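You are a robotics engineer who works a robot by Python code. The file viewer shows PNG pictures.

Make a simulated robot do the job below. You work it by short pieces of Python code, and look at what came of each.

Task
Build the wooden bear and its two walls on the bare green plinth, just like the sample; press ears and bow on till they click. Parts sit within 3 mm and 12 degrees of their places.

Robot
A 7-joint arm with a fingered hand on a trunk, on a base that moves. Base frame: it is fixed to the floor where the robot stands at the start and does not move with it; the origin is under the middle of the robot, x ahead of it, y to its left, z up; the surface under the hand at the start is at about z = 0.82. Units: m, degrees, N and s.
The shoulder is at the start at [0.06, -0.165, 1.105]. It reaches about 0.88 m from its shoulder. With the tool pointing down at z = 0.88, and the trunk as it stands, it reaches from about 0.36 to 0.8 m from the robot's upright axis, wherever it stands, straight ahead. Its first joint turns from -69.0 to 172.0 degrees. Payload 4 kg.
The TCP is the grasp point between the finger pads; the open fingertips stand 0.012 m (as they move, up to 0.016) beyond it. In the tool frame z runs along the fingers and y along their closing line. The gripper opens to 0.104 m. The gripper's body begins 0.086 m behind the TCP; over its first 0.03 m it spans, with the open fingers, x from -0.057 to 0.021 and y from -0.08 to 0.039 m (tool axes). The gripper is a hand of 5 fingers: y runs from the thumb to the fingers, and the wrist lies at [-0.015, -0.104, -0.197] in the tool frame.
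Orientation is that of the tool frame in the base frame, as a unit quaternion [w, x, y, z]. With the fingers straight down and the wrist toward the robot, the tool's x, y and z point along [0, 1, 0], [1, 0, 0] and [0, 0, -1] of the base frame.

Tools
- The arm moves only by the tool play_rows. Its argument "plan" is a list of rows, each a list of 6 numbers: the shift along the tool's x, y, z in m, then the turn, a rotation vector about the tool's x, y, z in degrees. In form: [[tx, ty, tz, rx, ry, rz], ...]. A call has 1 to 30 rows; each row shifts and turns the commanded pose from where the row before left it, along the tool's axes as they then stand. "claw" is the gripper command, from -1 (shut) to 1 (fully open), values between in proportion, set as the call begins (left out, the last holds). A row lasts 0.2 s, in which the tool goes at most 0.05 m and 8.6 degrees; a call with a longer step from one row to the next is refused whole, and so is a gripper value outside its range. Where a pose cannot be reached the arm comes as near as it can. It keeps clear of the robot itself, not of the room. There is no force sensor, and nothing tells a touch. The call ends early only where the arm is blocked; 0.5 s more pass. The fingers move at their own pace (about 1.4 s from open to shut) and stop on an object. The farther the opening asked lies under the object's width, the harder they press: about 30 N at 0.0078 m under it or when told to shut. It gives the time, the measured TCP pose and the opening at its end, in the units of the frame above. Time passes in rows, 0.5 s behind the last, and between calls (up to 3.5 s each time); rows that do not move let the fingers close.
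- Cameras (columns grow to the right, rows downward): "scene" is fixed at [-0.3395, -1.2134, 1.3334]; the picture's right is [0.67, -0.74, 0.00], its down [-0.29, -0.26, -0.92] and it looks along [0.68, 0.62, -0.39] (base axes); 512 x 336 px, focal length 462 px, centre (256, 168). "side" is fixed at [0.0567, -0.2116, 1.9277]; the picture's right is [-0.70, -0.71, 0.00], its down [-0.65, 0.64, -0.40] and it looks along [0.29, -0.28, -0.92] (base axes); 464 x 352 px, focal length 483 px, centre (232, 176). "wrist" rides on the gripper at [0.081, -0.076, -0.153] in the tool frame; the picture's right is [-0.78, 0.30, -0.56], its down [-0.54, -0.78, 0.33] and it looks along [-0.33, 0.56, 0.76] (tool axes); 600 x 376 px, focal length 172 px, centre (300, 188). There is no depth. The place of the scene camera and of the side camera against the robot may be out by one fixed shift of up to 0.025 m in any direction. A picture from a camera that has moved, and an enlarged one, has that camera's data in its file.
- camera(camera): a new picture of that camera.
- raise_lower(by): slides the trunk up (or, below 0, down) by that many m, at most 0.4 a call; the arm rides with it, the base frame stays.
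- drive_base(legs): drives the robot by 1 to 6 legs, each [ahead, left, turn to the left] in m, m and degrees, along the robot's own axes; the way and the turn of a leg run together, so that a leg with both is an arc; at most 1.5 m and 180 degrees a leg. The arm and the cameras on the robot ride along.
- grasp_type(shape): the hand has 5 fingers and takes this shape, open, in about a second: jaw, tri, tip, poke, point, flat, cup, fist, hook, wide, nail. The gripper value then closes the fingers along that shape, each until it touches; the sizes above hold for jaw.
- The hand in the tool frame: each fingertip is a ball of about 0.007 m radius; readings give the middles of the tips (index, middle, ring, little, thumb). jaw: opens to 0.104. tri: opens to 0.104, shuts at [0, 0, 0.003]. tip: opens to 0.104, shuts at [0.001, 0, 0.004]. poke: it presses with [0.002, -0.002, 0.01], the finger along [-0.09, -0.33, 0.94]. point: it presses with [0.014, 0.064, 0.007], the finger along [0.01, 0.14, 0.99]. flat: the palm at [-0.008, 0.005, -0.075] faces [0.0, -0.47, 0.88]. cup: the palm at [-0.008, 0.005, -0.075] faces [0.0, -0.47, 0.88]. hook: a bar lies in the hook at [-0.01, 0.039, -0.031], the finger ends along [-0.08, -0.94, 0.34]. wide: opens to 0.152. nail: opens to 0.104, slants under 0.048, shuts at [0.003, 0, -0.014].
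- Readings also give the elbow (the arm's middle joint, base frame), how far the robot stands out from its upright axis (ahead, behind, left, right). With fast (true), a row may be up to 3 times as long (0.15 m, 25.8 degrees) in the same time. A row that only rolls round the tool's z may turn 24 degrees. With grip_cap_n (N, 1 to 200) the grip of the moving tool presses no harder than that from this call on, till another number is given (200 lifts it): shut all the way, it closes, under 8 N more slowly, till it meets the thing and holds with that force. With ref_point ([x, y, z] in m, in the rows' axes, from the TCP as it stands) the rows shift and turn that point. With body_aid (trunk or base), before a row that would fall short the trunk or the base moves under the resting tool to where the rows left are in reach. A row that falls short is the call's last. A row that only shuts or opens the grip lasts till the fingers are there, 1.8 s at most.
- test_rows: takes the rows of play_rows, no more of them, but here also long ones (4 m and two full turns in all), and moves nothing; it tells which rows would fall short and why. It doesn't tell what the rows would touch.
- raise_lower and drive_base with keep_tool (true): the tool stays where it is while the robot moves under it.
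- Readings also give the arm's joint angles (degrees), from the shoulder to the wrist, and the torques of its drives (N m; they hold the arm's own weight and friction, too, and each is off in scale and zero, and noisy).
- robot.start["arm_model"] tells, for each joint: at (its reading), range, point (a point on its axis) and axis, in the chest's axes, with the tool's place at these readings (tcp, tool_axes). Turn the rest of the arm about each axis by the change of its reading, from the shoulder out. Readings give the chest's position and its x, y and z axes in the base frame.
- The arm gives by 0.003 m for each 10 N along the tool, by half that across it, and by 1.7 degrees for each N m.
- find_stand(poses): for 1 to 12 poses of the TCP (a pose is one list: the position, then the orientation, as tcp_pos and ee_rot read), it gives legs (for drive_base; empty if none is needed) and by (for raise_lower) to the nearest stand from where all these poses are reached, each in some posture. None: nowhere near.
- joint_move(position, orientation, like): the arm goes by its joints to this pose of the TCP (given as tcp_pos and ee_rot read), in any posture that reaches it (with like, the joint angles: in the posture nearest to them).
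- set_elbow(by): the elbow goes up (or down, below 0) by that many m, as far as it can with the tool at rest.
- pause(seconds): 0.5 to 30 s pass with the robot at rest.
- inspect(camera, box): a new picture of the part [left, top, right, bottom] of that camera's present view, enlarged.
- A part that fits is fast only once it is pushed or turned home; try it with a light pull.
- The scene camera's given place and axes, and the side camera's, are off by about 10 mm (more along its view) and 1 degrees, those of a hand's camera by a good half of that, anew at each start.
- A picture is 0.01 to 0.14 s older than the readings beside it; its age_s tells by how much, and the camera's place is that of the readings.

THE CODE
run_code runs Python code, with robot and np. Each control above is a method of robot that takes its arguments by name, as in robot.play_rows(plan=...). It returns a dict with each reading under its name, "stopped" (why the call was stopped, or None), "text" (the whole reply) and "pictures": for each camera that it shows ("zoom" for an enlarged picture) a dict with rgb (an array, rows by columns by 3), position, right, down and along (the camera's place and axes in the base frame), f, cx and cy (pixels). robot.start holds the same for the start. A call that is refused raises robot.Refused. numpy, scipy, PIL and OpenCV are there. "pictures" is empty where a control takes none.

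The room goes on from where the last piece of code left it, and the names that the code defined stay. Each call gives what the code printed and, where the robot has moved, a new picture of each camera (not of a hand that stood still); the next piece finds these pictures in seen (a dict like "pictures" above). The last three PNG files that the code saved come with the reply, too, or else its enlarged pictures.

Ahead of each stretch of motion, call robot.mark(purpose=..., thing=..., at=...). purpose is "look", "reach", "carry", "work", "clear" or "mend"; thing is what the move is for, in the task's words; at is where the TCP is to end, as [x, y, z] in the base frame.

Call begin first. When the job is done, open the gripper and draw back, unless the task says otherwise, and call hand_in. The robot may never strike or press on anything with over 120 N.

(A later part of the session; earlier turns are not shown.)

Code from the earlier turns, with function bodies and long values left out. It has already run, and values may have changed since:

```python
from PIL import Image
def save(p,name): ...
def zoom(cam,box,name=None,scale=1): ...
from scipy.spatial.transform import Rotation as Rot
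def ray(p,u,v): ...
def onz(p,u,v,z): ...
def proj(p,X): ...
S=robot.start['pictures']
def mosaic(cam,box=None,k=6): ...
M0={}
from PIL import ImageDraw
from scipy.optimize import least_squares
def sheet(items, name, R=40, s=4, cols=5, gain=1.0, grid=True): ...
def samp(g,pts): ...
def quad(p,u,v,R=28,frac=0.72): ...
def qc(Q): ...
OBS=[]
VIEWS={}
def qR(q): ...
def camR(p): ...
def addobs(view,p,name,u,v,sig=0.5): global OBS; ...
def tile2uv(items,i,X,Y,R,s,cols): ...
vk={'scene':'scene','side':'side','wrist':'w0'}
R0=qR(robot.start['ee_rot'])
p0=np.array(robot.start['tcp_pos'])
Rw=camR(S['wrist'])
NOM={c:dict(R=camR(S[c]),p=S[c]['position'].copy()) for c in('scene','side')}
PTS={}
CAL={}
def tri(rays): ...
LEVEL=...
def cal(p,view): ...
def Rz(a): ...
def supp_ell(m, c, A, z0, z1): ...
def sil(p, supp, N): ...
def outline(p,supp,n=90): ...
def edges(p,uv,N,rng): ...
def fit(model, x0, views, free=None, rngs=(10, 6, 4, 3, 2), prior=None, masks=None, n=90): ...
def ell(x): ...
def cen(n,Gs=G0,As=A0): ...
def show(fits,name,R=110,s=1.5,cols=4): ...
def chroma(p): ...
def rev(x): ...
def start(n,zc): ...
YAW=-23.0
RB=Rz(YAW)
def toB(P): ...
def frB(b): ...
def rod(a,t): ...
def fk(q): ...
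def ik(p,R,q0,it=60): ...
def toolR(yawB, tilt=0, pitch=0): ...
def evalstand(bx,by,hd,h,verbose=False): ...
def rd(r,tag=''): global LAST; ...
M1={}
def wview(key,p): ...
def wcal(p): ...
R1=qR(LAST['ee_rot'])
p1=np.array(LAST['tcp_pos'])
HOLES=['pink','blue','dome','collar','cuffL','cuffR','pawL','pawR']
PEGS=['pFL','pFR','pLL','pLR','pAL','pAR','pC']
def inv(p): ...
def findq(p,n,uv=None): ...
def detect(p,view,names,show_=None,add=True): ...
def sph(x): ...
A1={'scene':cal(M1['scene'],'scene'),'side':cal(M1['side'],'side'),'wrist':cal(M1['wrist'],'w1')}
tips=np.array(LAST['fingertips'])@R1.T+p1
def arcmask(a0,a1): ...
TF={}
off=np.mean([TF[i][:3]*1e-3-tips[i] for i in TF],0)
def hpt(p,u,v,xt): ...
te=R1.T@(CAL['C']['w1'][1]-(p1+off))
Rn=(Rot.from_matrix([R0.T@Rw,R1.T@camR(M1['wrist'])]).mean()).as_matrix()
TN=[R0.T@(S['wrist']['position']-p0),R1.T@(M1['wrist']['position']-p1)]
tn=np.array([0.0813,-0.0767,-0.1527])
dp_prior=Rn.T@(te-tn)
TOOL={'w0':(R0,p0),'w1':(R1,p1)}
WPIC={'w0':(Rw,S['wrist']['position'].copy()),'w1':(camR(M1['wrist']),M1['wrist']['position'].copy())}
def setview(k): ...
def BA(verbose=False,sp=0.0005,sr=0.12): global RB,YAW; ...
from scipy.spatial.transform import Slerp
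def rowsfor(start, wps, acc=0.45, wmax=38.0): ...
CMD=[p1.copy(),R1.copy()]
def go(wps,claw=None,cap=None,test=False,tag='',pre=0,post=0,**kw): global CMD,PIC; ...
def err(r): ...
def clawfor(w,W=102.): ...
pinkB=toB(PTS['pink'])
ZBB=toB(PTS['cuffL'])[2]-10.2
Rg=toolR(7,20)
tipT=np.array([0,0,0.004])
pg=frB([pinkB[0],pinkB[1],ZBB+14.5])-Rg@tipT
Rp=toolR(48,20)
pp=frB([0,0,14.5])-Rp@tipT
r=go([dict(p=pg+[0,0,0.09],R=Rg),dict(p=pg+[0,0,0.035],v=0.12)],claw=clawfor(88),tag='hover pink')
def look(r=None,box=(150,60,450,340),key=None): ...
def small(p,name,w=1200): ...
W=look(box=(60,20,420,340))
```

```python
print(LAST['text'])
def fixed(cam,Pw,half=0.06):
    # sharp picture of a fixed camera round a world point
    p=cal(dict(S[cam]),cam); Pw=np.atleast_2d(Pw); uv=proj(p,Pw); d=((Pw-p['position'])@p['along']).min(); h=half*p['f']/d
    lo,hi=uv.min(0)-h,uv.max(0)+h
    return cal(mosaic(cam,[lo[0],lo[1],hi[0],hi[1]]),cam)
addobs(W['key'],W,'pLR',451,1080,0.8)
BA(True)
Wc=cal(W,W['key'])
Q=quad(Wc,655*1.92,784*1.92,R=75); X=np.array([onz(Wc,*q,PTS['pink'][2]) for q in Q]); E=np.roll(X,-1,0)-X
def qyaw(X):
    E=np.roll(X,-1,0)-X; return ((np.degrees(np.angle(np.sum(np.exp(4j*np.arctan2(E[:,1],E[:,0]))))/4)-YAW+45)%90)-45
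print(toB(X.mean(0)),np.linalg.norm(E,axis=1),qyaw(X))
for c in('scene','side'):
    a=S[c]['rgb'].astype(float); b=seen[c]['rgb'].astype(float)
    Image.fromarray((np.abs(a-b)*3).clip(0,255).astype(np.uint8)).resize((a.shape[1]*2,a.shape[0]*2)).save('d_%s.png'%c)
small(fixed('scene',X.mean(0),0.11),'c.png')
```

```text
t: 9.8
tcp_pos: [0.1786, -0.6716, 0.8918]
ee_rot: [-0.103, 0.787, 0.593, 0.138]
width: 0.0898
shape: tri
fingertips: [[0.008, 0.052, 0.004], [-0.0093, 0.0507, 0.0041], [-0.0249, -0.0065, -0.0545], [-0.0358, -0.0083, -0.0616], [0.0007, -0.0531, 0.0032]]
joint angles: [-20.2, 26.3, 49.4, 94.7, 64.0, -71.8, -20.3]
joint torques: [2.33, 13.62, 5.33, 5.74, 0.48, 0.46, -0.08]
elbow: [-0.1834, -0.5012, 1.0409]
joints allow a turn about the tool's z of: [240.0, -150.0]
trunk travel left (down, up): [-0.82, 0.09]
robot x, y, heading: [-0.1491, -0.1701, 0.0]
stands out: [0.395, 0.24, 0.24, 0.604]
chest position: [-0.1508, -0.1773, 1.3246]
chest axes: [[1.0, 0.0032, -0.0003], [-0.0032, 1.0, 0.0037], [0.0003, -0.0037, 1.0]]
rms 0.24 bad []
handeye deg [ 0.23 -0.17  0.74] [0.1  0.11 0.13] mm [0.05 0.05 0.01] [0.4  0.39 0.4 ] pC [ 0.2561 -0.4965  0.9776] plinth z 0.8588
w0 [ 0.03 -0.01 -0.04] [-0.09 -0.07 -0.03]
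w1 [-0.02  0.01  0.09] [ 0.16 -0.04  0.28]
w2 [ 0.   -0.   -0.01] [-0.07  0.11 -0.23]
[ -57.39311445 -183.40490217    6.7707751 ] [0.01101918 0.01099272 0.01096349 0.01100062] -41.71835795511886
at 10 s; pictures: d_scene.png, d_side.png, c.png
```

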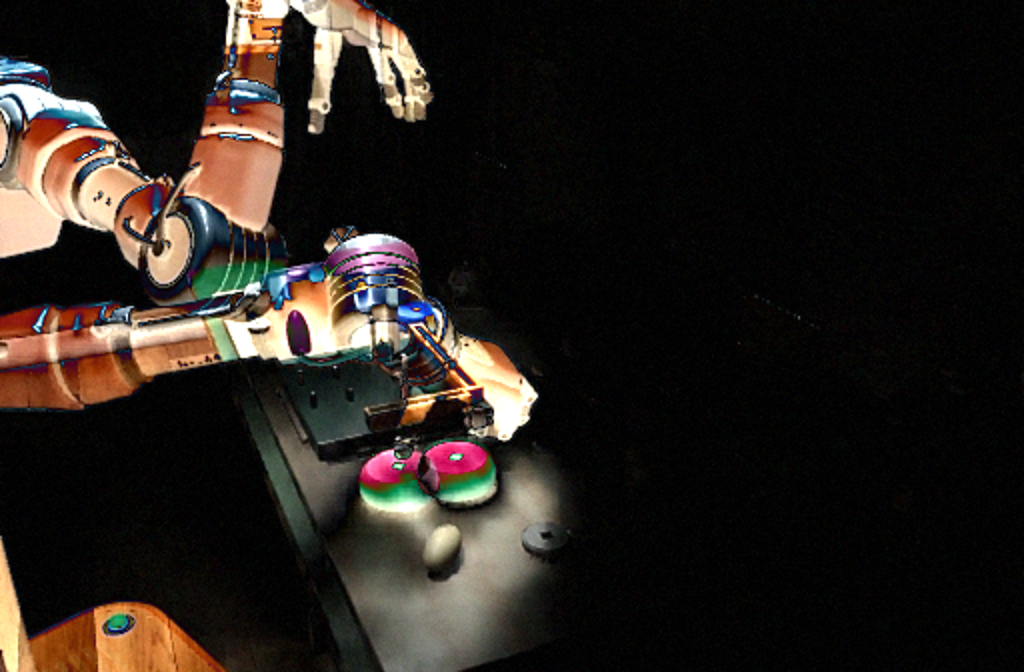

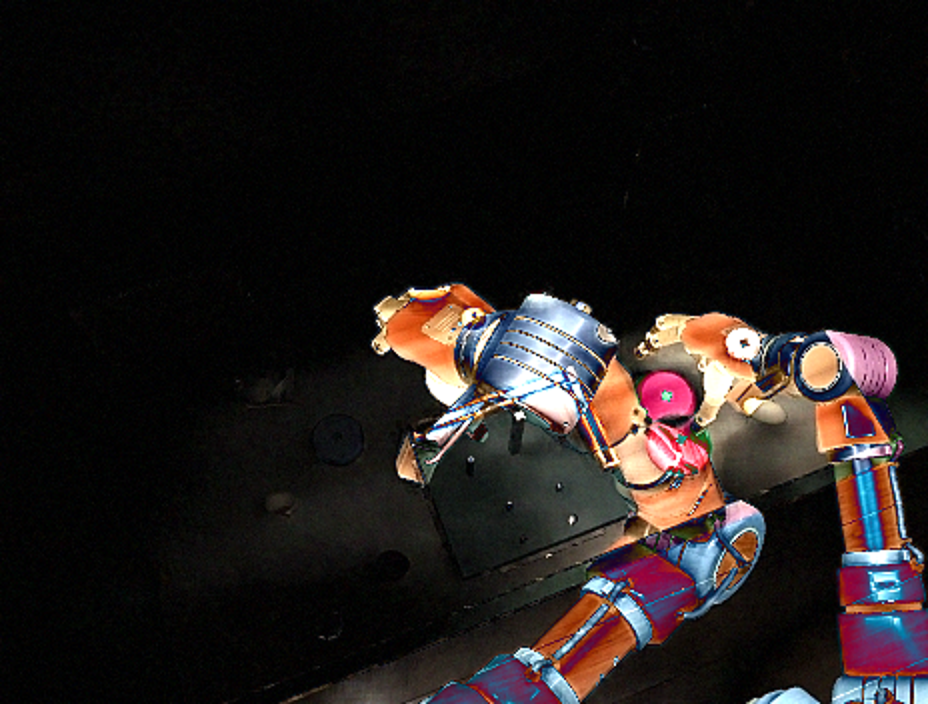

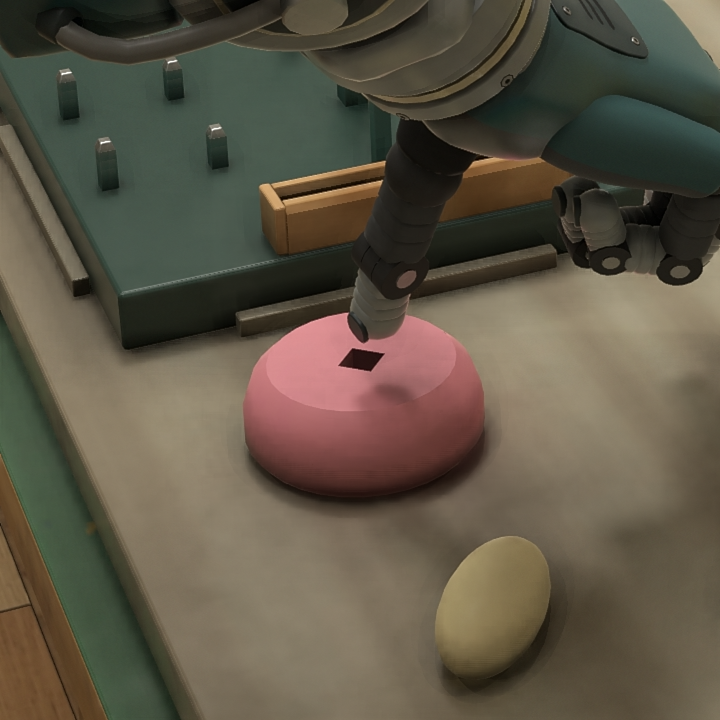

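```python
def toolpose(p):
    Rc=camR(p); Rv=Rc@CAL['dR'].T; pv=p['position']-Rv@CAL['dp']; R=Rv@Rn.T
    return pv-R@tn,R
def sync(p):
    global CMD
    t,R=toolpose(p); print('   seen-cmd mm(B)',((t-CMD[0])@RB*1e3).round(2),'deg(B)',(np.degrees(Rot.from_matrix(R@CMD[1].T).as_rotvec())@RB).round(2))
    CMD=[t,R]
sync(Wc)
HOLES.remove('pink')
pinkB=toB(X.mean(0)); pinkyaw=qyaw(X)
Rg=toolR(6.5,20); pg=frB([pinkB[0],pinkB[1],ZBB+14.5])-Rg@tipT
robot.mark(purpose='reach',thing='pink ring of the body',at=pg.tolist())
r=go([dict(p=pg+[0,0,0.033],R=Rg,r=0.012),dict(p=pg,v=0.07)],tag='round pink')
W=look(box=(60,20,420,340)); small(W,'a.png')
print(detect(W,W['key'],[n for n in HOLES+PEGS if n not in('pC','pAL')],'b.png').keys()); BA(True)
```

```text
seen-cmd mm(B) [0.39 0.29 1.67] deg(B) [-0.14 -0.09  0.02]
round pink (6 rows) t 11.4 tcp [0.13, -0.6407, 0.8555] B [ -59.8 -182.    -3.3] q [-0.105, 0.79, 0.588, 0.139] w 0.0898 stopped None
   j [-26.3, 18.4, 51.0, 98.1, 65.0, -68.4, -25.4] elbowB [-451. -152.  175.] tq [0.85, 11.23, 4.8, 5.69, 0.52, 0.5, -0.06]
   read-cmd mm(B) [-2.5  2.8 -1.1] deg(B) [ 0.05  0.15 -0.17]
dict_keys(['blue', 'dome', 'cuffR', 'pawL', 'pFL', 'pFR', 'pLL', 'pLR', 'pAR'])
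rms 0.24 bad []
handeye deg [ 0.25 -0.19  0.74] [0.09 0.1  0.13] mm [0.08 0.02 0.01] [0.4  0.39 0.4 ] pC [ 0.256  -0.4962  0.9781] plinth z 0.8595
w0 [-0.01 -0.01 -0.04] [-0.12 -0.1   0.01]
w1 [-0.04  0.01  0.1 ] [0.26 0.12 0.24]
w2 [-0.02 -0.    0.01] [-0.06  0.52  0.04]
w3 [ 0.08 -0.01 -0.03] [-0.07 -0.55 -0.28]
at 11 s; pictures: scene, wrist, side, a.png, b.png
```

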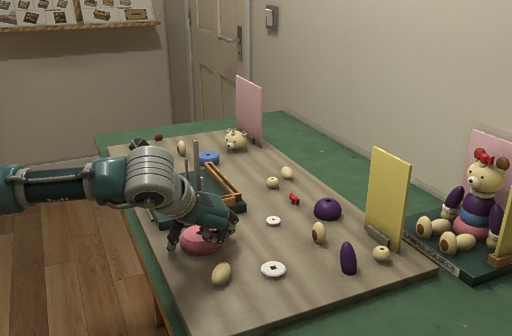

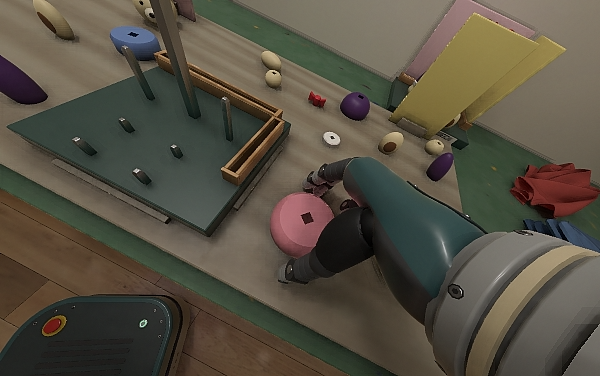

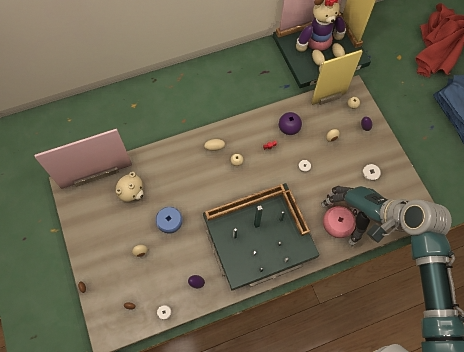

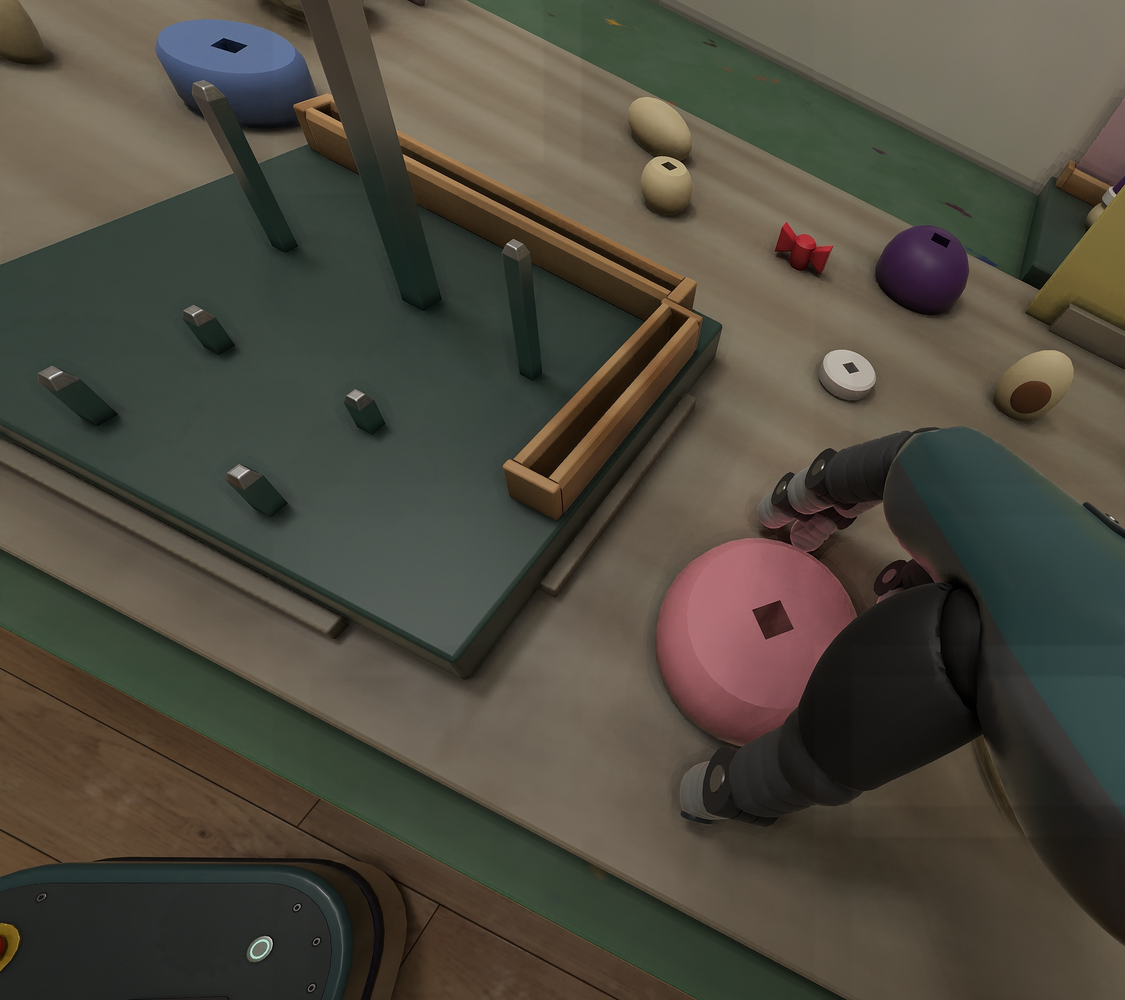

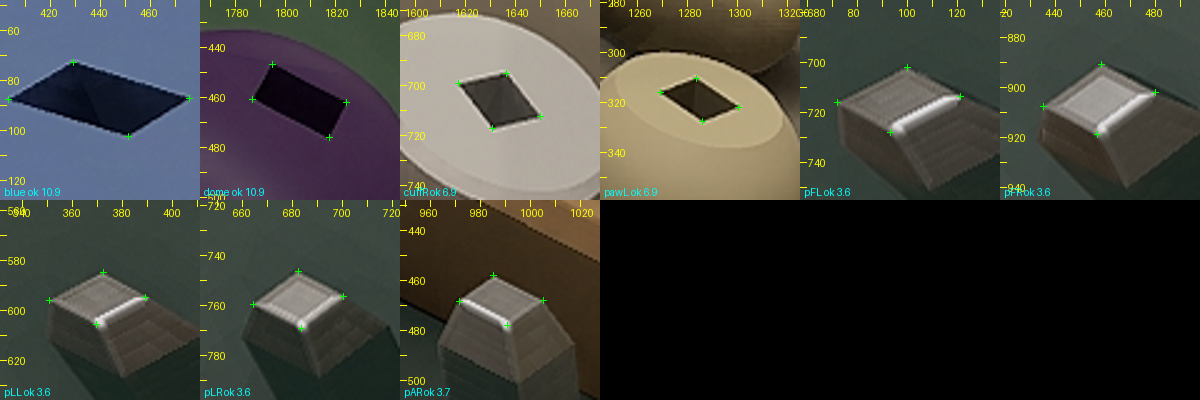

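```python
for k in TOOL:
    Rc,pc=CAL['C'][k]; t,R=toolpose(dict(position=pc,right=Rc[:,0],down=Rc[:,1],along=Rc[:,2]))
    Rw_,pw_=WPIC[k]; Rt=Rw_@Rn.T
    print(k,'read-seen',((TOOL[k][1]-t)*1e3).round(2),np.degrees(Rot.from_matrix(TOOL[k][0]@R.T).as_rotvec()).round(2),'pic-seen',((pw_-Rt@tn-t)*1e3).round(2),np.degrees(Rot.from_matrix(Rt@R.T).as_rotvec()).round(2))
Wc=cal(W,W['key']); t,R=toolpose(Wc); print('tool B',toB(t),'cmd B',toB(CMD[0]))
Q=quad(Wc,773*1.92,619*1.92,R=75); X=np.array([onz(Wc,*q,PTS['pink'][2]) for q in Q]); print(toB(X.mean(0)),qyaw(X))
print('ring centre in tool',R.T@(X.mean(0)-[0,0,0.0127]-t)*1e3)
small(fixed('scene',X.mean(0),0.08),'c.png')
```

```text
w0 read-seen [0.39 0.18 0.41] [ 0.04 -0.01 -0.04] pic-seen [-0.1   0.06 -0.42] [ 0.01 -0.04 -0.02]
w1 read-seen [ 0.06 -0.26 -0.41] [-0.04 -0.01  0.11] pic-seen [-0.34  0.12 -0.02] [-0.02  0.03  0.09]
w2 read-seen [ 0.37  0.06 -0.92] [-0.04 -0.02  0.02] pic-seen [-0.13 -1.13  0.9 ] [ 0.03 -0.01  0.  ]
w3 read-seen [-0.47  0.54  0.22] [-0.01  0.11 -0.13] pic-seen [0.1  0.46 0.18] [0.02 0.03 0.03]
tool B [ -58.88165727 -182.51205365   -4.22221621] cmd B [ -56.98827357 -184.94468675   -2.91937429]
[ -57.26389183 -183.15551729    6.74934444] -41.6856522089039
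ring centre in tool [-1.36532926  1.53610926  1.3397602 ]
at 11 s; pictures: c.png
```

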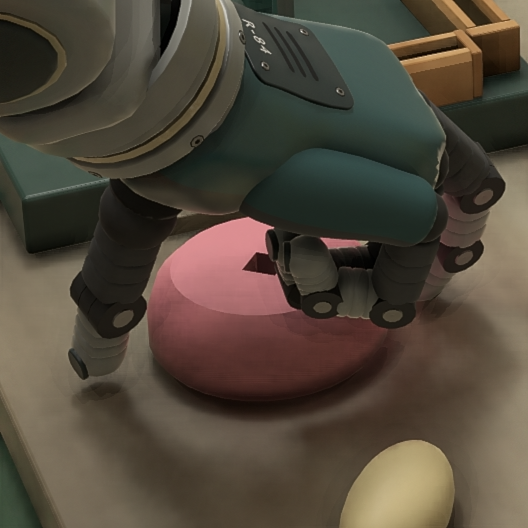

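```python
sync(Wc)
robot.mark(purpose='reach',thing='pink ring of the body',at=pg.tolist())
r=go([dict(p=CMD[0]+CMD[1]@np.array([-0.0009,0.0018,-0.0022]))],tag='trim')
def grip(claw,cap=None,tag='grip'):
    a=dict(plan=[[0]*6],claw=float(claw))
    if cap: a['grip_cap_n']=cap
    r=rd(robot.play_rows(**a),tag); err(r); print('   tips',(np.array(r['fingertips'])*1e3).round(1).tolist()); return r
r=grip(-1,12)
W=look(box=(60,20,420,340)); small(W,'a.png')
print(detect(W,W['key'],[n for n in HOLES+PEGS if n not in('pC','pAL')],'b.png').keys()); BA(True)
Wc=cal(W,W['key']); t,R=toolpose(Wc); print('tool B',toB(t),'cmd B',toB(CMD[0]))
Q=quad(Wc,773*1.92,619*1.92,R=85); X=np.array([onz(Wc,*q,PTS['pink'][2]) for q in Q]); print(toB(X.mean(0)),qyaw(X))
print('ring centre in tool',R.T@(X.mean(0)-[0,0,0.0127]-t)*1e3)
```

```text
seen-cmd mm(B) [-1.89  2.43 -1.3 ] deg(B) [ 0.1   0.05 -0.03]
trim (1 rows) t 11.9 tcp [0.1321, -0.644, 0.8576] B [ -56.3 -184.4   -1.9] q [-0.106, 0.79, 0.588, 0.14] w 0.0898 stopped None
   j [-26.1, 18.8, 51.1, 98.0, 65.1, -68.6, -25.1] elbowB [-449. -153.  173.] tq [-0.27, 11.56, 5.32, 5.14, 0.67, 0.34, -0.19]
   read-cmd mm(B) [ 0.6 -0.5  0.6] deg(B) [ 0.1   0.14 -0.13]
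grip t 13.4 tcp [0.132, -0.644, 0.8576] B [ -56.4 -184.4   -1.9] q [-0.105, 0.79, 0.588, 0.139] w 0.0703 stopped None
   j [-26.1, 18.8, 51.2, 98.0, 65.2, -68.6, -25.2] elbowB [-449. -153.  176.] tq [0.11, 11.35, 4.99, 5.11, 0.53, 0.37, -0.12]
   read-cmd mm(B) [ 0.5 -0.5  0.6] deg(B) [-0.05  0.1  -0.13]
   tips [[7.9, 40.4, 3.8], [-9.0, 42.0, 3.2], [-24.9, -6.5, -54.5], [-35.8, -8.3, -61.6], [-0.3, -44.5, 2.9]]
dict_keys(['blue', 'dome', 'cuffR', 'pawL', 'pFL', 'pFR', 'pLL', 'pLR', 'pAR'])
rms 0.24 bad []
handeye deg [ 0.27 -0.2   0.73] [0.08 0.1  0.12] mm [0.07 0.01 0.  ] [0.4  0.39 0.4 ] pC [ 0.256  -0.4962  0.978 ] plinth z 0.8594
w0 [-0.02 -0.   -0.04] [-0.12 -0.06 -0.01]
w1 [-0.05  0.02  0.1 ] [0.27 0.1  0.22]
w2 [-0.03  0.    0.01] [-0.02  0.48 -0.03]
w3 [ 0.06 -0.01 -0.03] [-0.03 -0.58 -0.35]
w4 [ 0.05 -0.02 -0.01] [-0.1   0.03  0.17]
tool B [ -56.78616246 -184.49640972   -1.66382268] cmd B [ -57.00017789 -183.93542551   -2.36444602]
[ -58.0524184  -183.39463685    6.75045669] -41.90991029775047
ring centre in tool [-0.30982618 -1.13213608  4.45050385]
at 13 s; pictures: scene, wrist, side, a.png, b.png
```

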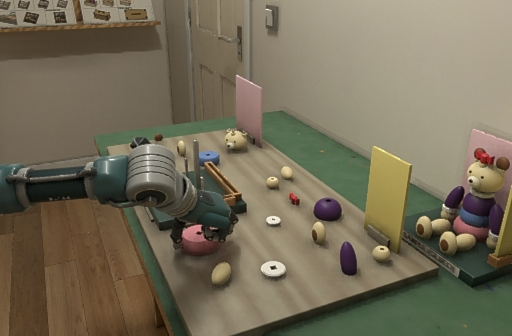

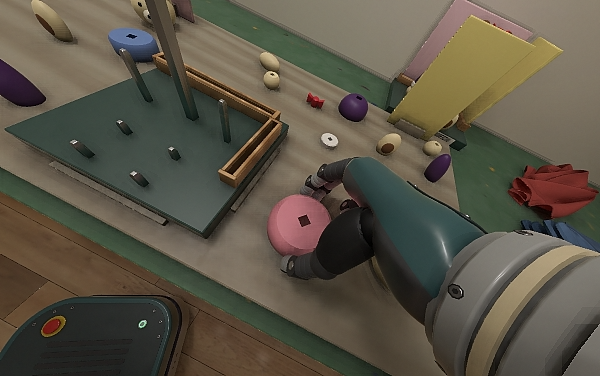

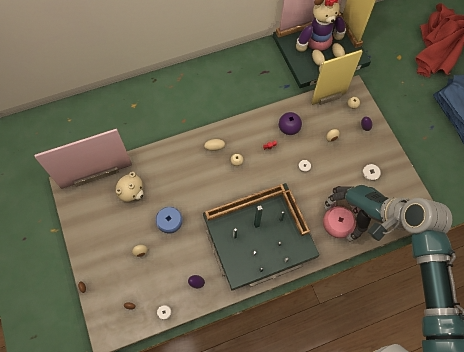

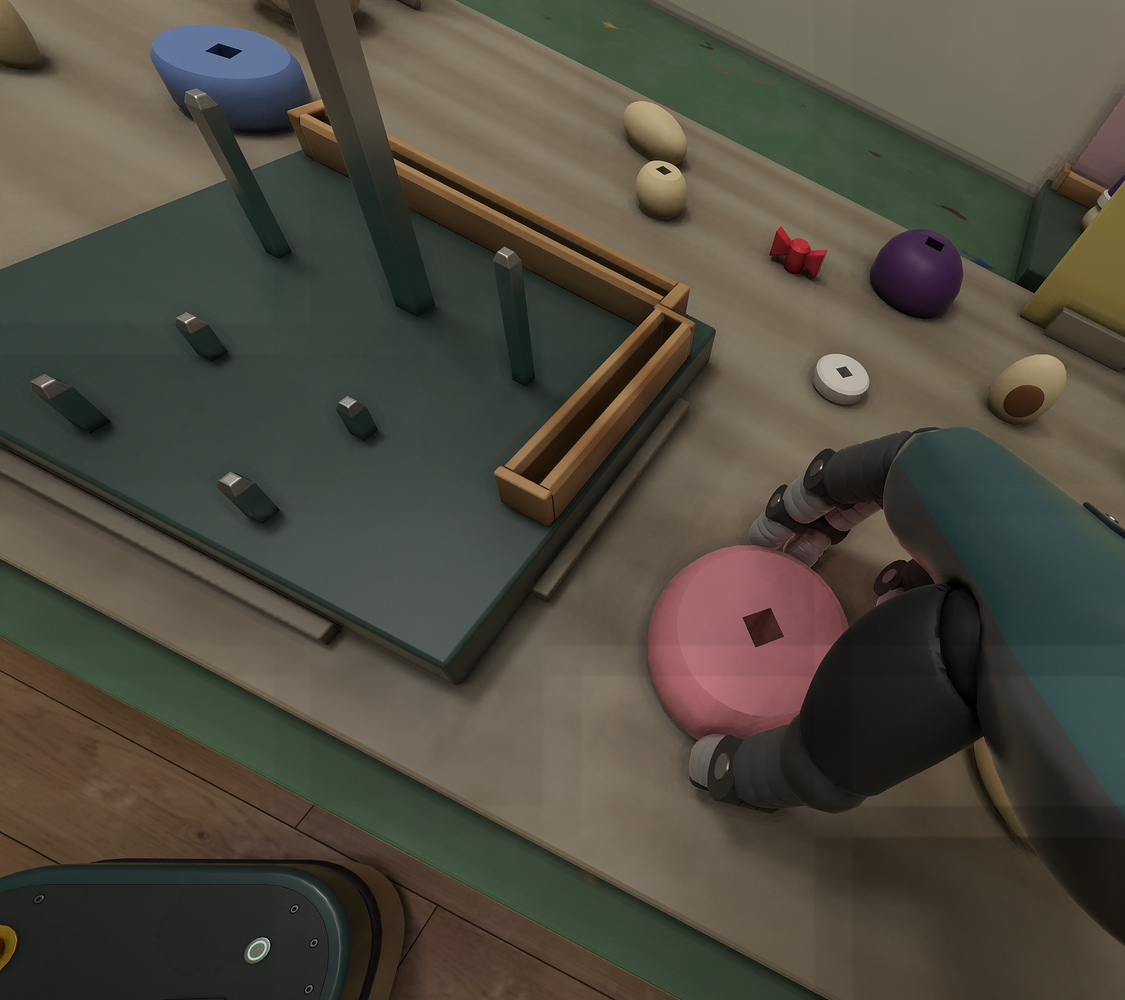

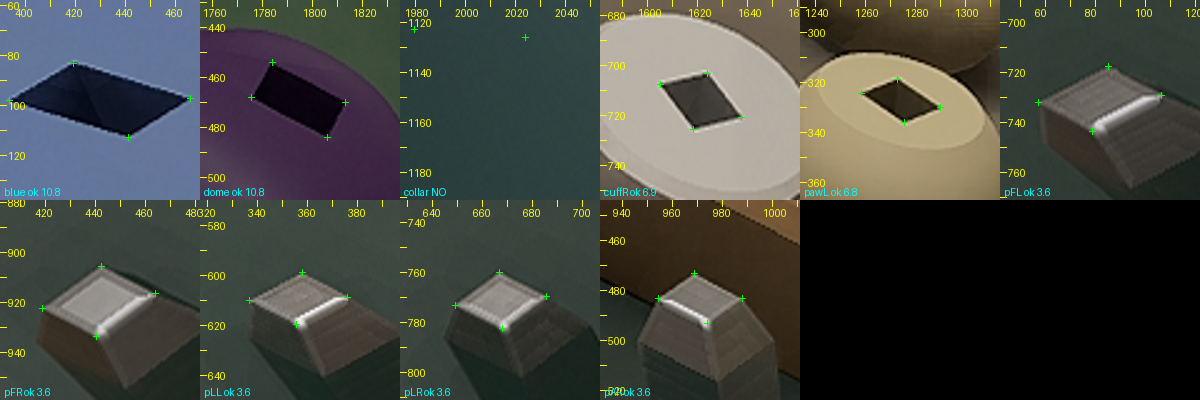

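```python
sync(Wc)
def hold(posW,RW):
    global HELD
    HELD=(CMD[1].T@(posW-CMD[0]),CMD[1].T@RW)
def tgt(b,yawB=0,**kw):
    Rp=Rz(YAW+yawB); R=Rp@HELD[1].T; return dict(p=frB(b)-R@HELD[0],R=R,**kw)
def heading(R):
    y=RB.T@R[:,1]; return np.degrees(np.arctan2(y[1],y[0]))
hold(X.mean(0)-[0,0,0.0272],Rz(YAW+qyaw(X))); Qref=Q.copy(); Wref=Wc
b0=toB(CMD[0]+CMD[1]@HELD[0]); y0=qyaw(X); print(b0,y0,heading(tgt([0,0,0])['R']))
robot.mark(purpose='carry',thing='pink ring of the body',at=tgt([0,0,0])['p'].tolist())
wps=[tgt([b0[0],b0[1],60],y0,r=0.05),tgt([-22,-75,142],-8,r=0.05),tgt([0,0,139],0,r=0.01),tgt([0,0,127],0,v=0.06)]
r=go(wps,tag='carry pink')
W=look(box=(130,60,450,350)); small(W,'a.png')
print(detect(W,W['key'],[n for n in HOLES+PEGS if n not in('pC',)],'b.png').keys())
Sc=fixed('scene',frB([0,0,130]),0.06); small(Sc,'c.png')
```

```text
seen-cmd mm(B) [ 0.21 -0.56  0.7 ] deg(B) [-0.03 -0.   -0.04]
[ -58.0524184  -183.39463685  -20.44954331] -41.90991029775047 48.325331461563714
carry pink (11 rows) t 16.1 tcp [0.2565, -0.4996, 1.0077] B [  1.8  -2.9 148.3] q [-0.149, 0.529, 0.83, 0.095] w 0.0658 stopped None
   j [-6.7, 41.3, 25.3, 107.9, 77.5, -87.3, -18.1] elbowB [-301. -208.  214.] tq [6.63, 12.9, 6.2, 4.21, 0.61, 0.69, -0.15]
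   read-cmd mm(B) [ 0.1 -3.   2.5] deg(B) [ 0.22  0.18 -0.37]
dict_keys(['blue', 'cuffR', 'pFL', 'pFR', 'pLL', 'pLR', 'pAL'])
at 16 s; pictures: scene, wrist, side, a.png, b.png, c.png
```

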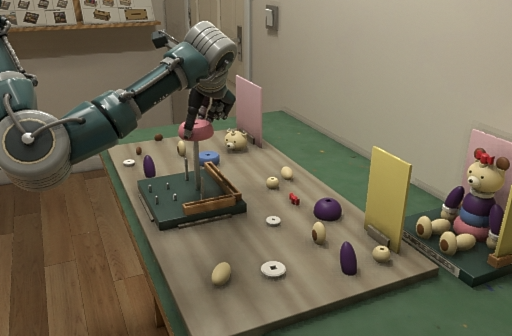

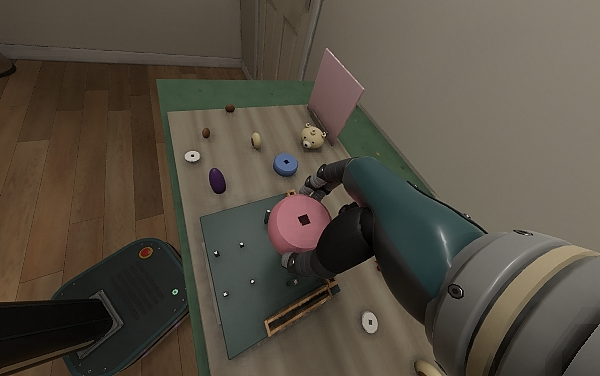

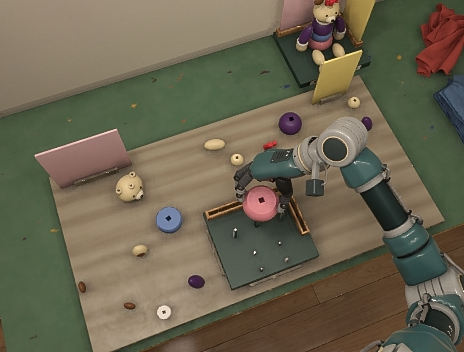

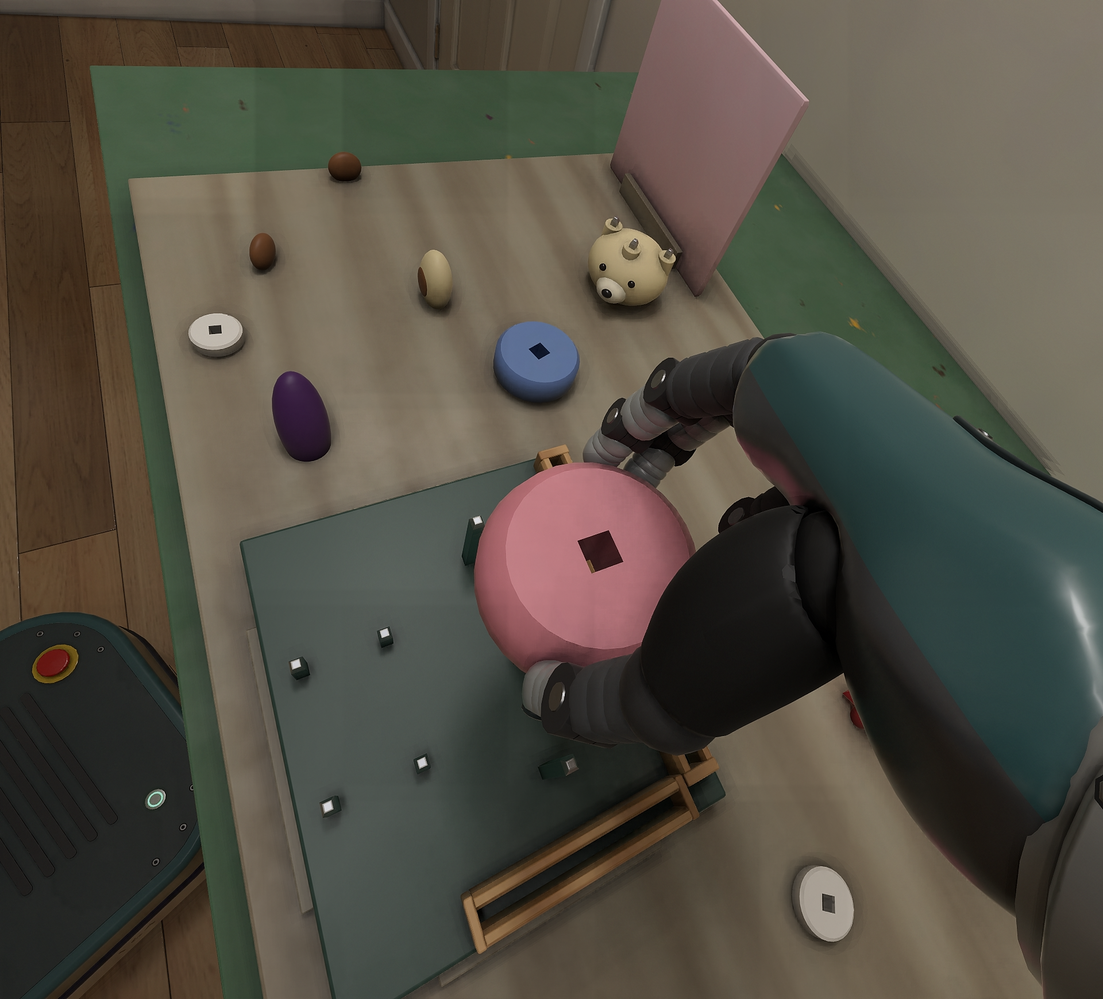

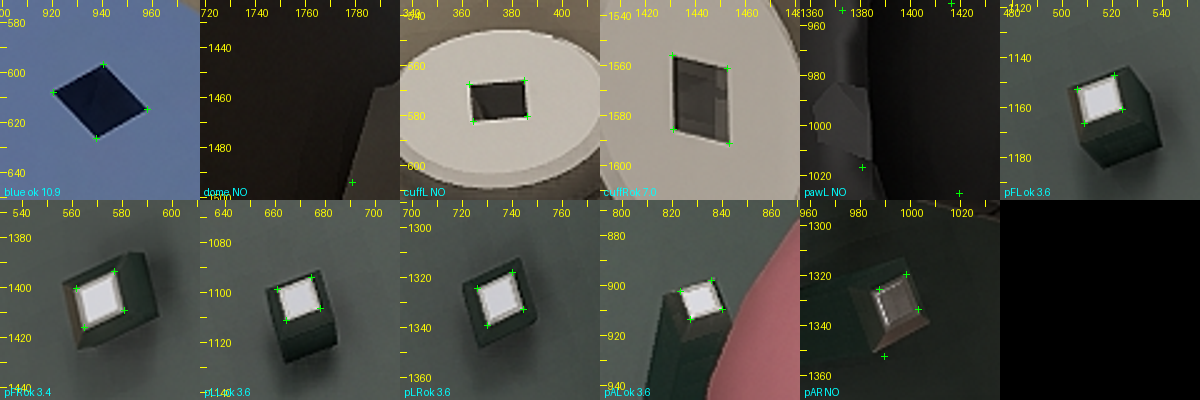

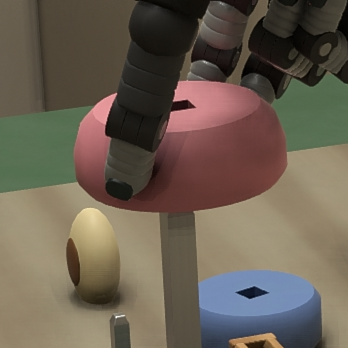

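```python
BA(True); Wc=cal(W,W['key']); t,R=toolpose(Wc); print('tool B',toB(t),'cmd B',toB(CMD[0])); print((np.array(LAST['fingertips'])*1e3).round(1).tolist())
Sc=cal(Sc,'scene'); Sd=fixed('side',frB([0,0,145]),0.06)
# ring shape from the start pictures
A0={c:cal(M0[c],vk[c]) for c in M0}; A1={'scene':cal(M1['scene'],'scene'),'side':cal(M1['side'],'side'),'wrist':cal(M1['wrist'],'w1')}
P=PTS['pink']*1e3; zb=frB([0,0,ZBB])[2]*1e3
x,info=fit(rev,[P[0],P[1],zb,11,37.3,26,P[2]-zb],[chroma(A0['scene']),chroma(A0['wrist']),chroma(A1['side']),chroma(A1['wrist'])],[3,4,5],rngs=(6,4,2)); print(x,info); xp=x
show([('',A0['scene'],rev(x)),('',A0['wrist'],rev(x)),('',A1['side'],rev(x))],'b.png',R=140,s=1.5)
P=PTS['blue']*1e3
x,info=fit(rev,[P[0],P[1],zb,11,31.5,30,P[2]-zb],[chroma(A0['wrist']),chroma(A1['side']),chroma(A1['wrist']),chroma(cal(Wref,Wref['key']))],[3,4,5],rngs=(6,4,2)); print(x,info); xb=x
c=frB([0,0,150])
sheet([(Sc,*proj(Sc,c),'scene'),(Sd,*proj(Sd,c),'side')],'a.png',R=170,s=2)
sheet([(Wc,*proj(Wc,c),'wrist'),(Wref,763*1.92,627*1.92,'ref')],'c.png',R=300,s=1.1)
```

```text
rms 0.24 bad []
handeye deg [ 0.28 -0.21  0.71] [0.08 0.1  0.11] mm [ 0.18  0.12 -0.07] [0.39 0.38 0.39] pC [ 0.2558 -0.4962  0.9782] plinth z 0.8596
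w0 [-0.02 -0.01 -0.04] [-0.24  0.04  0.06]
w1 [-0.05  0.01  0.1 ] [0.19 0.14 0.29]
w2 [-0.03 -0.01  0.02] [-0.05  0.54  0.06]
w3 [ 0.06 -0.02 -0.03] [-0.07 -0.55 -0.25]
w4 [ 0.05 -0.03 -0.01] [-0.15  0.06  0.28]
w5 [ 0.01  0.04 -0.  ] [ 0.33 -0.24 -0.45]
tool B [  2.58169769  -2.83634456 147.52367688] cmd B [1.87237398e+00 9.63283054e-02 1.45637607e+02]
[[9.1, 38.9, 3.5], [-9.0, 39.1, 3.7], [-25.3, -5.0, -65.1], [-37.2, -5.3, -70.9], [0.7, -40.2, 3.2]]
[ 178.42496929 -670.12835122  839.08069142    9.71025498   37.29308084
   28.87360975   27.22172371] {'rms': np.float64(0.4418649414490367), 'inl': np.float64(0.8444444444444444), 'sd': array([0.07298918, 0.03056827, 0.19467046]), 'n': 360}
[ 406.74941224 -362.62276561  839.08069142   12.43517302   30.9441672
   24.3100697    24.1607192 ] {'rms': np.float64(0.5053682341175106), 'inl': np.float64(0.7404129793510325), 'sd': array([0.05637518, 0.0460164 , 0.18719422]), 'n': 339}
at 16 s; pictures: b.png, a.png, c.png
```

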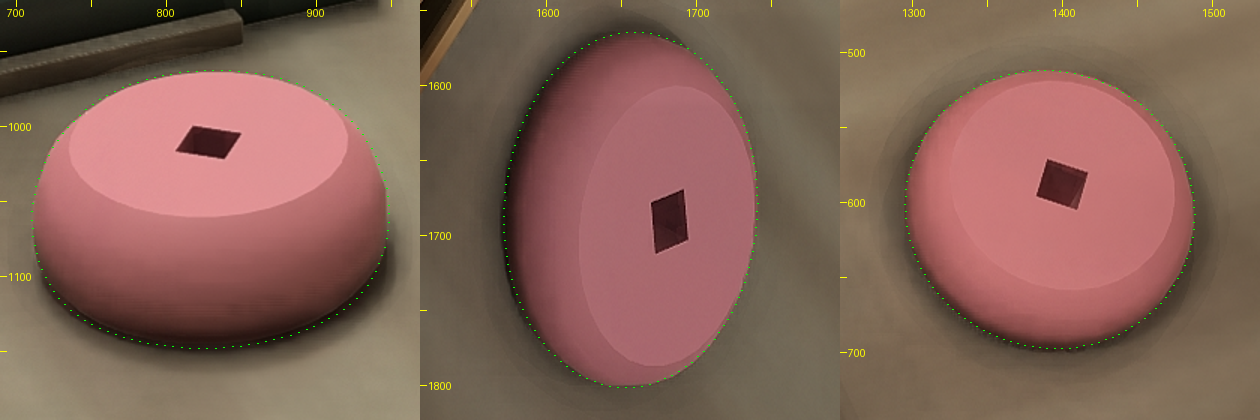

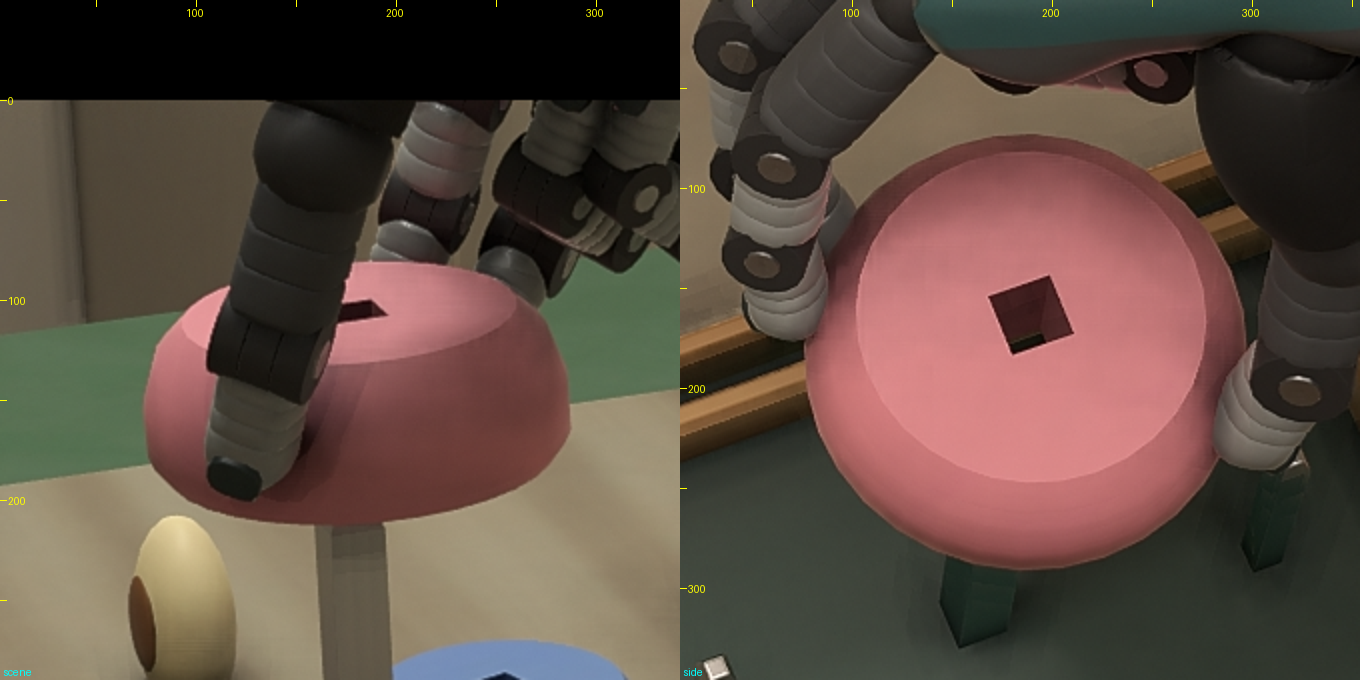

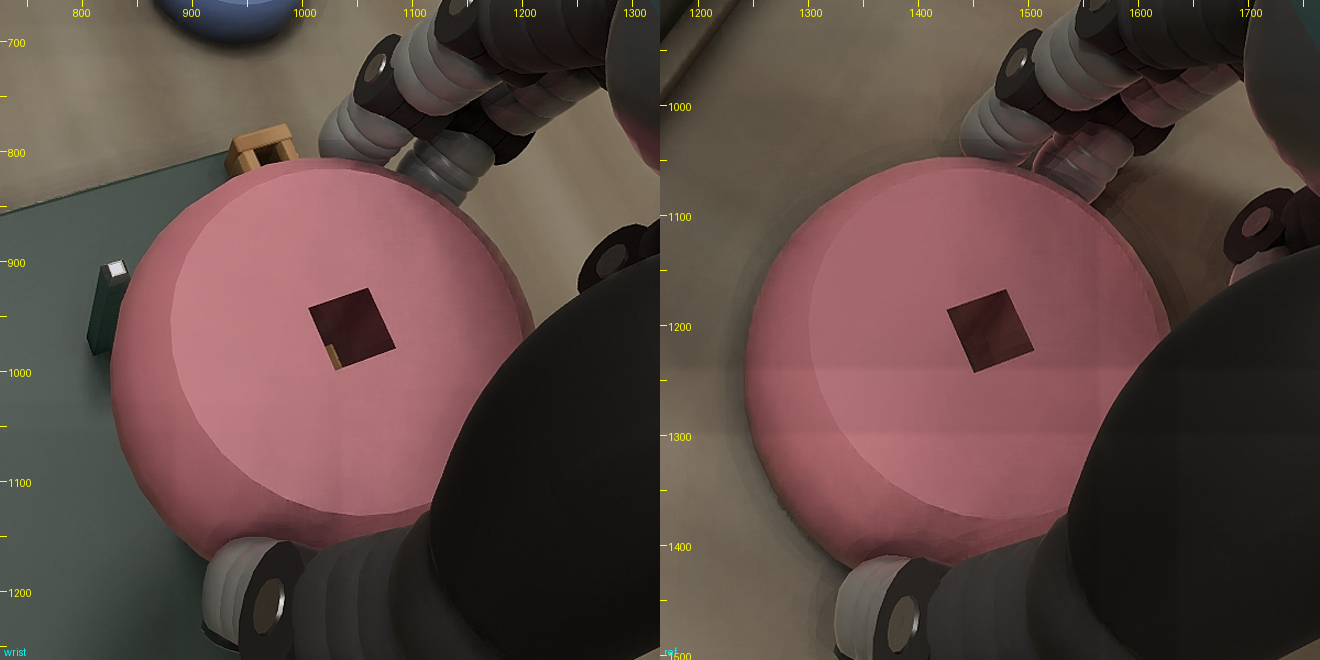

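```python
def circ(r,z,n=72,c=(0,0)):
    a=np.linspace(0,2*np.pi,n,endpoint=False); return np.c_[c[0]+r*np.cos(a),c[1]+r*np.sin(a),np.full(n,z)],np.c_[-np.sin(a),np.cos(a),np.zeros(n)]
def seg(a,b,n=8,m=0.15):
    a,b=np.array(a,float),np.array(b,float); t=np.linspace(m,1-m,n)[:,None]; return a+(b-a)*t,np.tile((b-a)/np.linalg.norm(b-a),(n,1))
def cat(*cs): return np.concatenate([c[0] for c in cs]),np.concatenate([c[1] for c in cs])
def sq(s,z,n=8,c=(0,0)):
    h=s/2; V=[(c[0]-h,c[1]-h,z),(c[0]+h,c[1]-h,z),(c[0]+h,c[1]+h,z),(c[0]-h,c[1]+h,z)]; return cat(*[seg(V[i],V[(i+1)%4],n) for i in range(4)])
def poseB(x):
    # x: bottom centre in plinth axes (mm), lean about x, lean about y, yaw (deg)
    return frB(x[:3]),RB@Rot.from_rotvec(np.radians([x[3],x[4],0])).as_matrix()@Rz(x[5])
def xB(p,R):
    Rb=RB.T@R; z=Rb[:,2]; ax=np.cross([0,0,1],z); s=np.linalg.norm(ax); rv=ax/max(s,1e-12)*np.arctan2(s,z[2])
    Ry=Rot.from_rotvec(rv).as_matrix().T@Rb; return np.r_[toB(p),np.degrees(rv[:2]),np.degrees(np.arctan2(Ry[1,0],Ry[0,0]))]
def heldx(tp=None):
    t,R=tp or CMD; return xB(t+R@HELD[0],R@HELD[1])
def fit6(x0,views,curves=None,solids=None,free=range(6),rngs=(10,7,5,3,2),prior=(3,3,3,5,5,5),name=None,R=170,s=1.3,masks=None,chrom=False,thr=2.0):
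    # curves(x)->(pts,tangents) in part mm ; solids: list of supp(m) in the part frame (m, metres)
    x=np.array(x0,float); xi=x.copy(); free=list(free); prior=np.r_[prior,[1]*(len(x)-len(prior))]
    V=[chroma(p) if chrom else p for p in views]
    def W_(x,f):
        t,Rp=poseB(x); return lambda m:f(m@Rp)@Rp.T+t
    def cur(x,j):
        c=curves(x) if not isinstance(curves,list) else (curves[j](x) if curves[j] else None)
        if c is None: return None
        t,Rp=poseB(x); return c[0]*1e-3@Rp.T+t,c[1]@Rp.T
    for rng in rngs:
        D=[]
        for j,p in enumerate(V):
            if curves is not None and cur(x,j) is not None:
                X,T=cur(x,j); uv=proj(p,X); d=proj(p,X+1e-4*T)-uv; d/=np.linalg.norm(d,axis=1,keepdims=True); N=np.c_[d[:,1],-d[:,0]]
                E,ok,b=edges(p,uv,N,rng); ok&=b>thr
                if masks and masks[j]: ok&=masks[j](uv,N)
                D.append((j,None,E,N,ok))
            for f in (solids or []):
                uv,N=outline(p,W_(x,f),90); E,ok,b=edges(p,uv,N,rng); ok&=b>thr
                if masks and masks[j]: ok&=masks[j](uv,N)
                D.append((j,f,E,N,ok))
        def res(y,split=False):
            xx=x.copy(); xx[free]=y; r=[]
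            for j,f,E,N,ok in D:
                if not ok.any(): r.append(np.zeros(0)); continue
                uv=proj(V[j],cur(xx,j)[0][ok]) if f is None else sil(V[j],W_(xx,f),N[ok])
                r.append(((uv-E[ok])*N[ok]).sum(1))
            if split: return r
            return np.r_[np.concatenate(r),((xx-xi)/prior)[free]]
        sol=least_squares(res,x[free],loss='cauchy',f_scale=max(0.5,rng/5),max_nfev=25); x[free]=sol.x
    rr=res(x[free],True); sd=np.sqrt(np.abs(np.diag(np.linalg.inv(sol.jac.T@sol.jac))))*0.6
    print('   fit',x.round(2).tolist(),'sd',sd.round(2).tolist(),'inl',[(int((np.abs(q)<1).sum()),len(q)) for q in rr])
    if name:
        it=[]
        for j,p in enumerate(views):
            pts=[proj(p,cur(x,j)[0])] if curves is not None and cur(x,j) is not None else []
            pts+=[outline(p,W_(x,f),110)[0] for f in (solids or [])]; pts=np.concatenate(pts); c=(pts.max(0)+pts.min(0))/2
            rad=int(np.abs(pts-c).max()*1.35+10); it.append((p,c,rad,pts))
        ims=[]
        for p,c,rad,pts in it:
            u0,v0=int(c[0])-rad,int(c[1])-rad; im=Image.fromarray(p['rgb']).crop((u0,v0,u0+2*rad,v0+2*rad)).resize((460,460),Image.BICUBIC); d=ImageDraw.Draw(im)
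            for q in (pts-[u0,v0])*230/rad: d.rectangle([q[0]-.5,q[1]-.5,q[0]+.4,q[1]+.4],fill=(0,255,0))
            ims.append(np.array(im))
        Image.fromarray(np.concatenate(ims,1)).save(name)
    return x
sync(Wc); print(heldx())
ringc=lambda h,s=11:(lambda x:cat(circ(x[6],h),sq(s,h)))
x=fit6(np.r_[heldx(),29.8],[Wc,Sc,Sd],curves=ringc(27.2),free=range(7),rngs=(14,10,7,5,3,2),name='a.png')
```

```text
seen-cmd mm(B) [ 0.71 -2.93  1.89] deg(B) [ 0.21  0.1  -0.38]
[ 8.71131329e-01 -2.78148360e+00  1.28740931e+02  2.10489816e-01
  9.80404450e-02 -4.00350344e-01]
   fit [2.14, -2.68, 128.26, -0.94, -1.42, -1.03, 28.93] sd [0.06, 0.05, 0.04, 0.1, 0.12, 0.48, 0.02] inl [(91, 91), (73, 79), (104, 104)]
at 16 s; pictures: a.png
```

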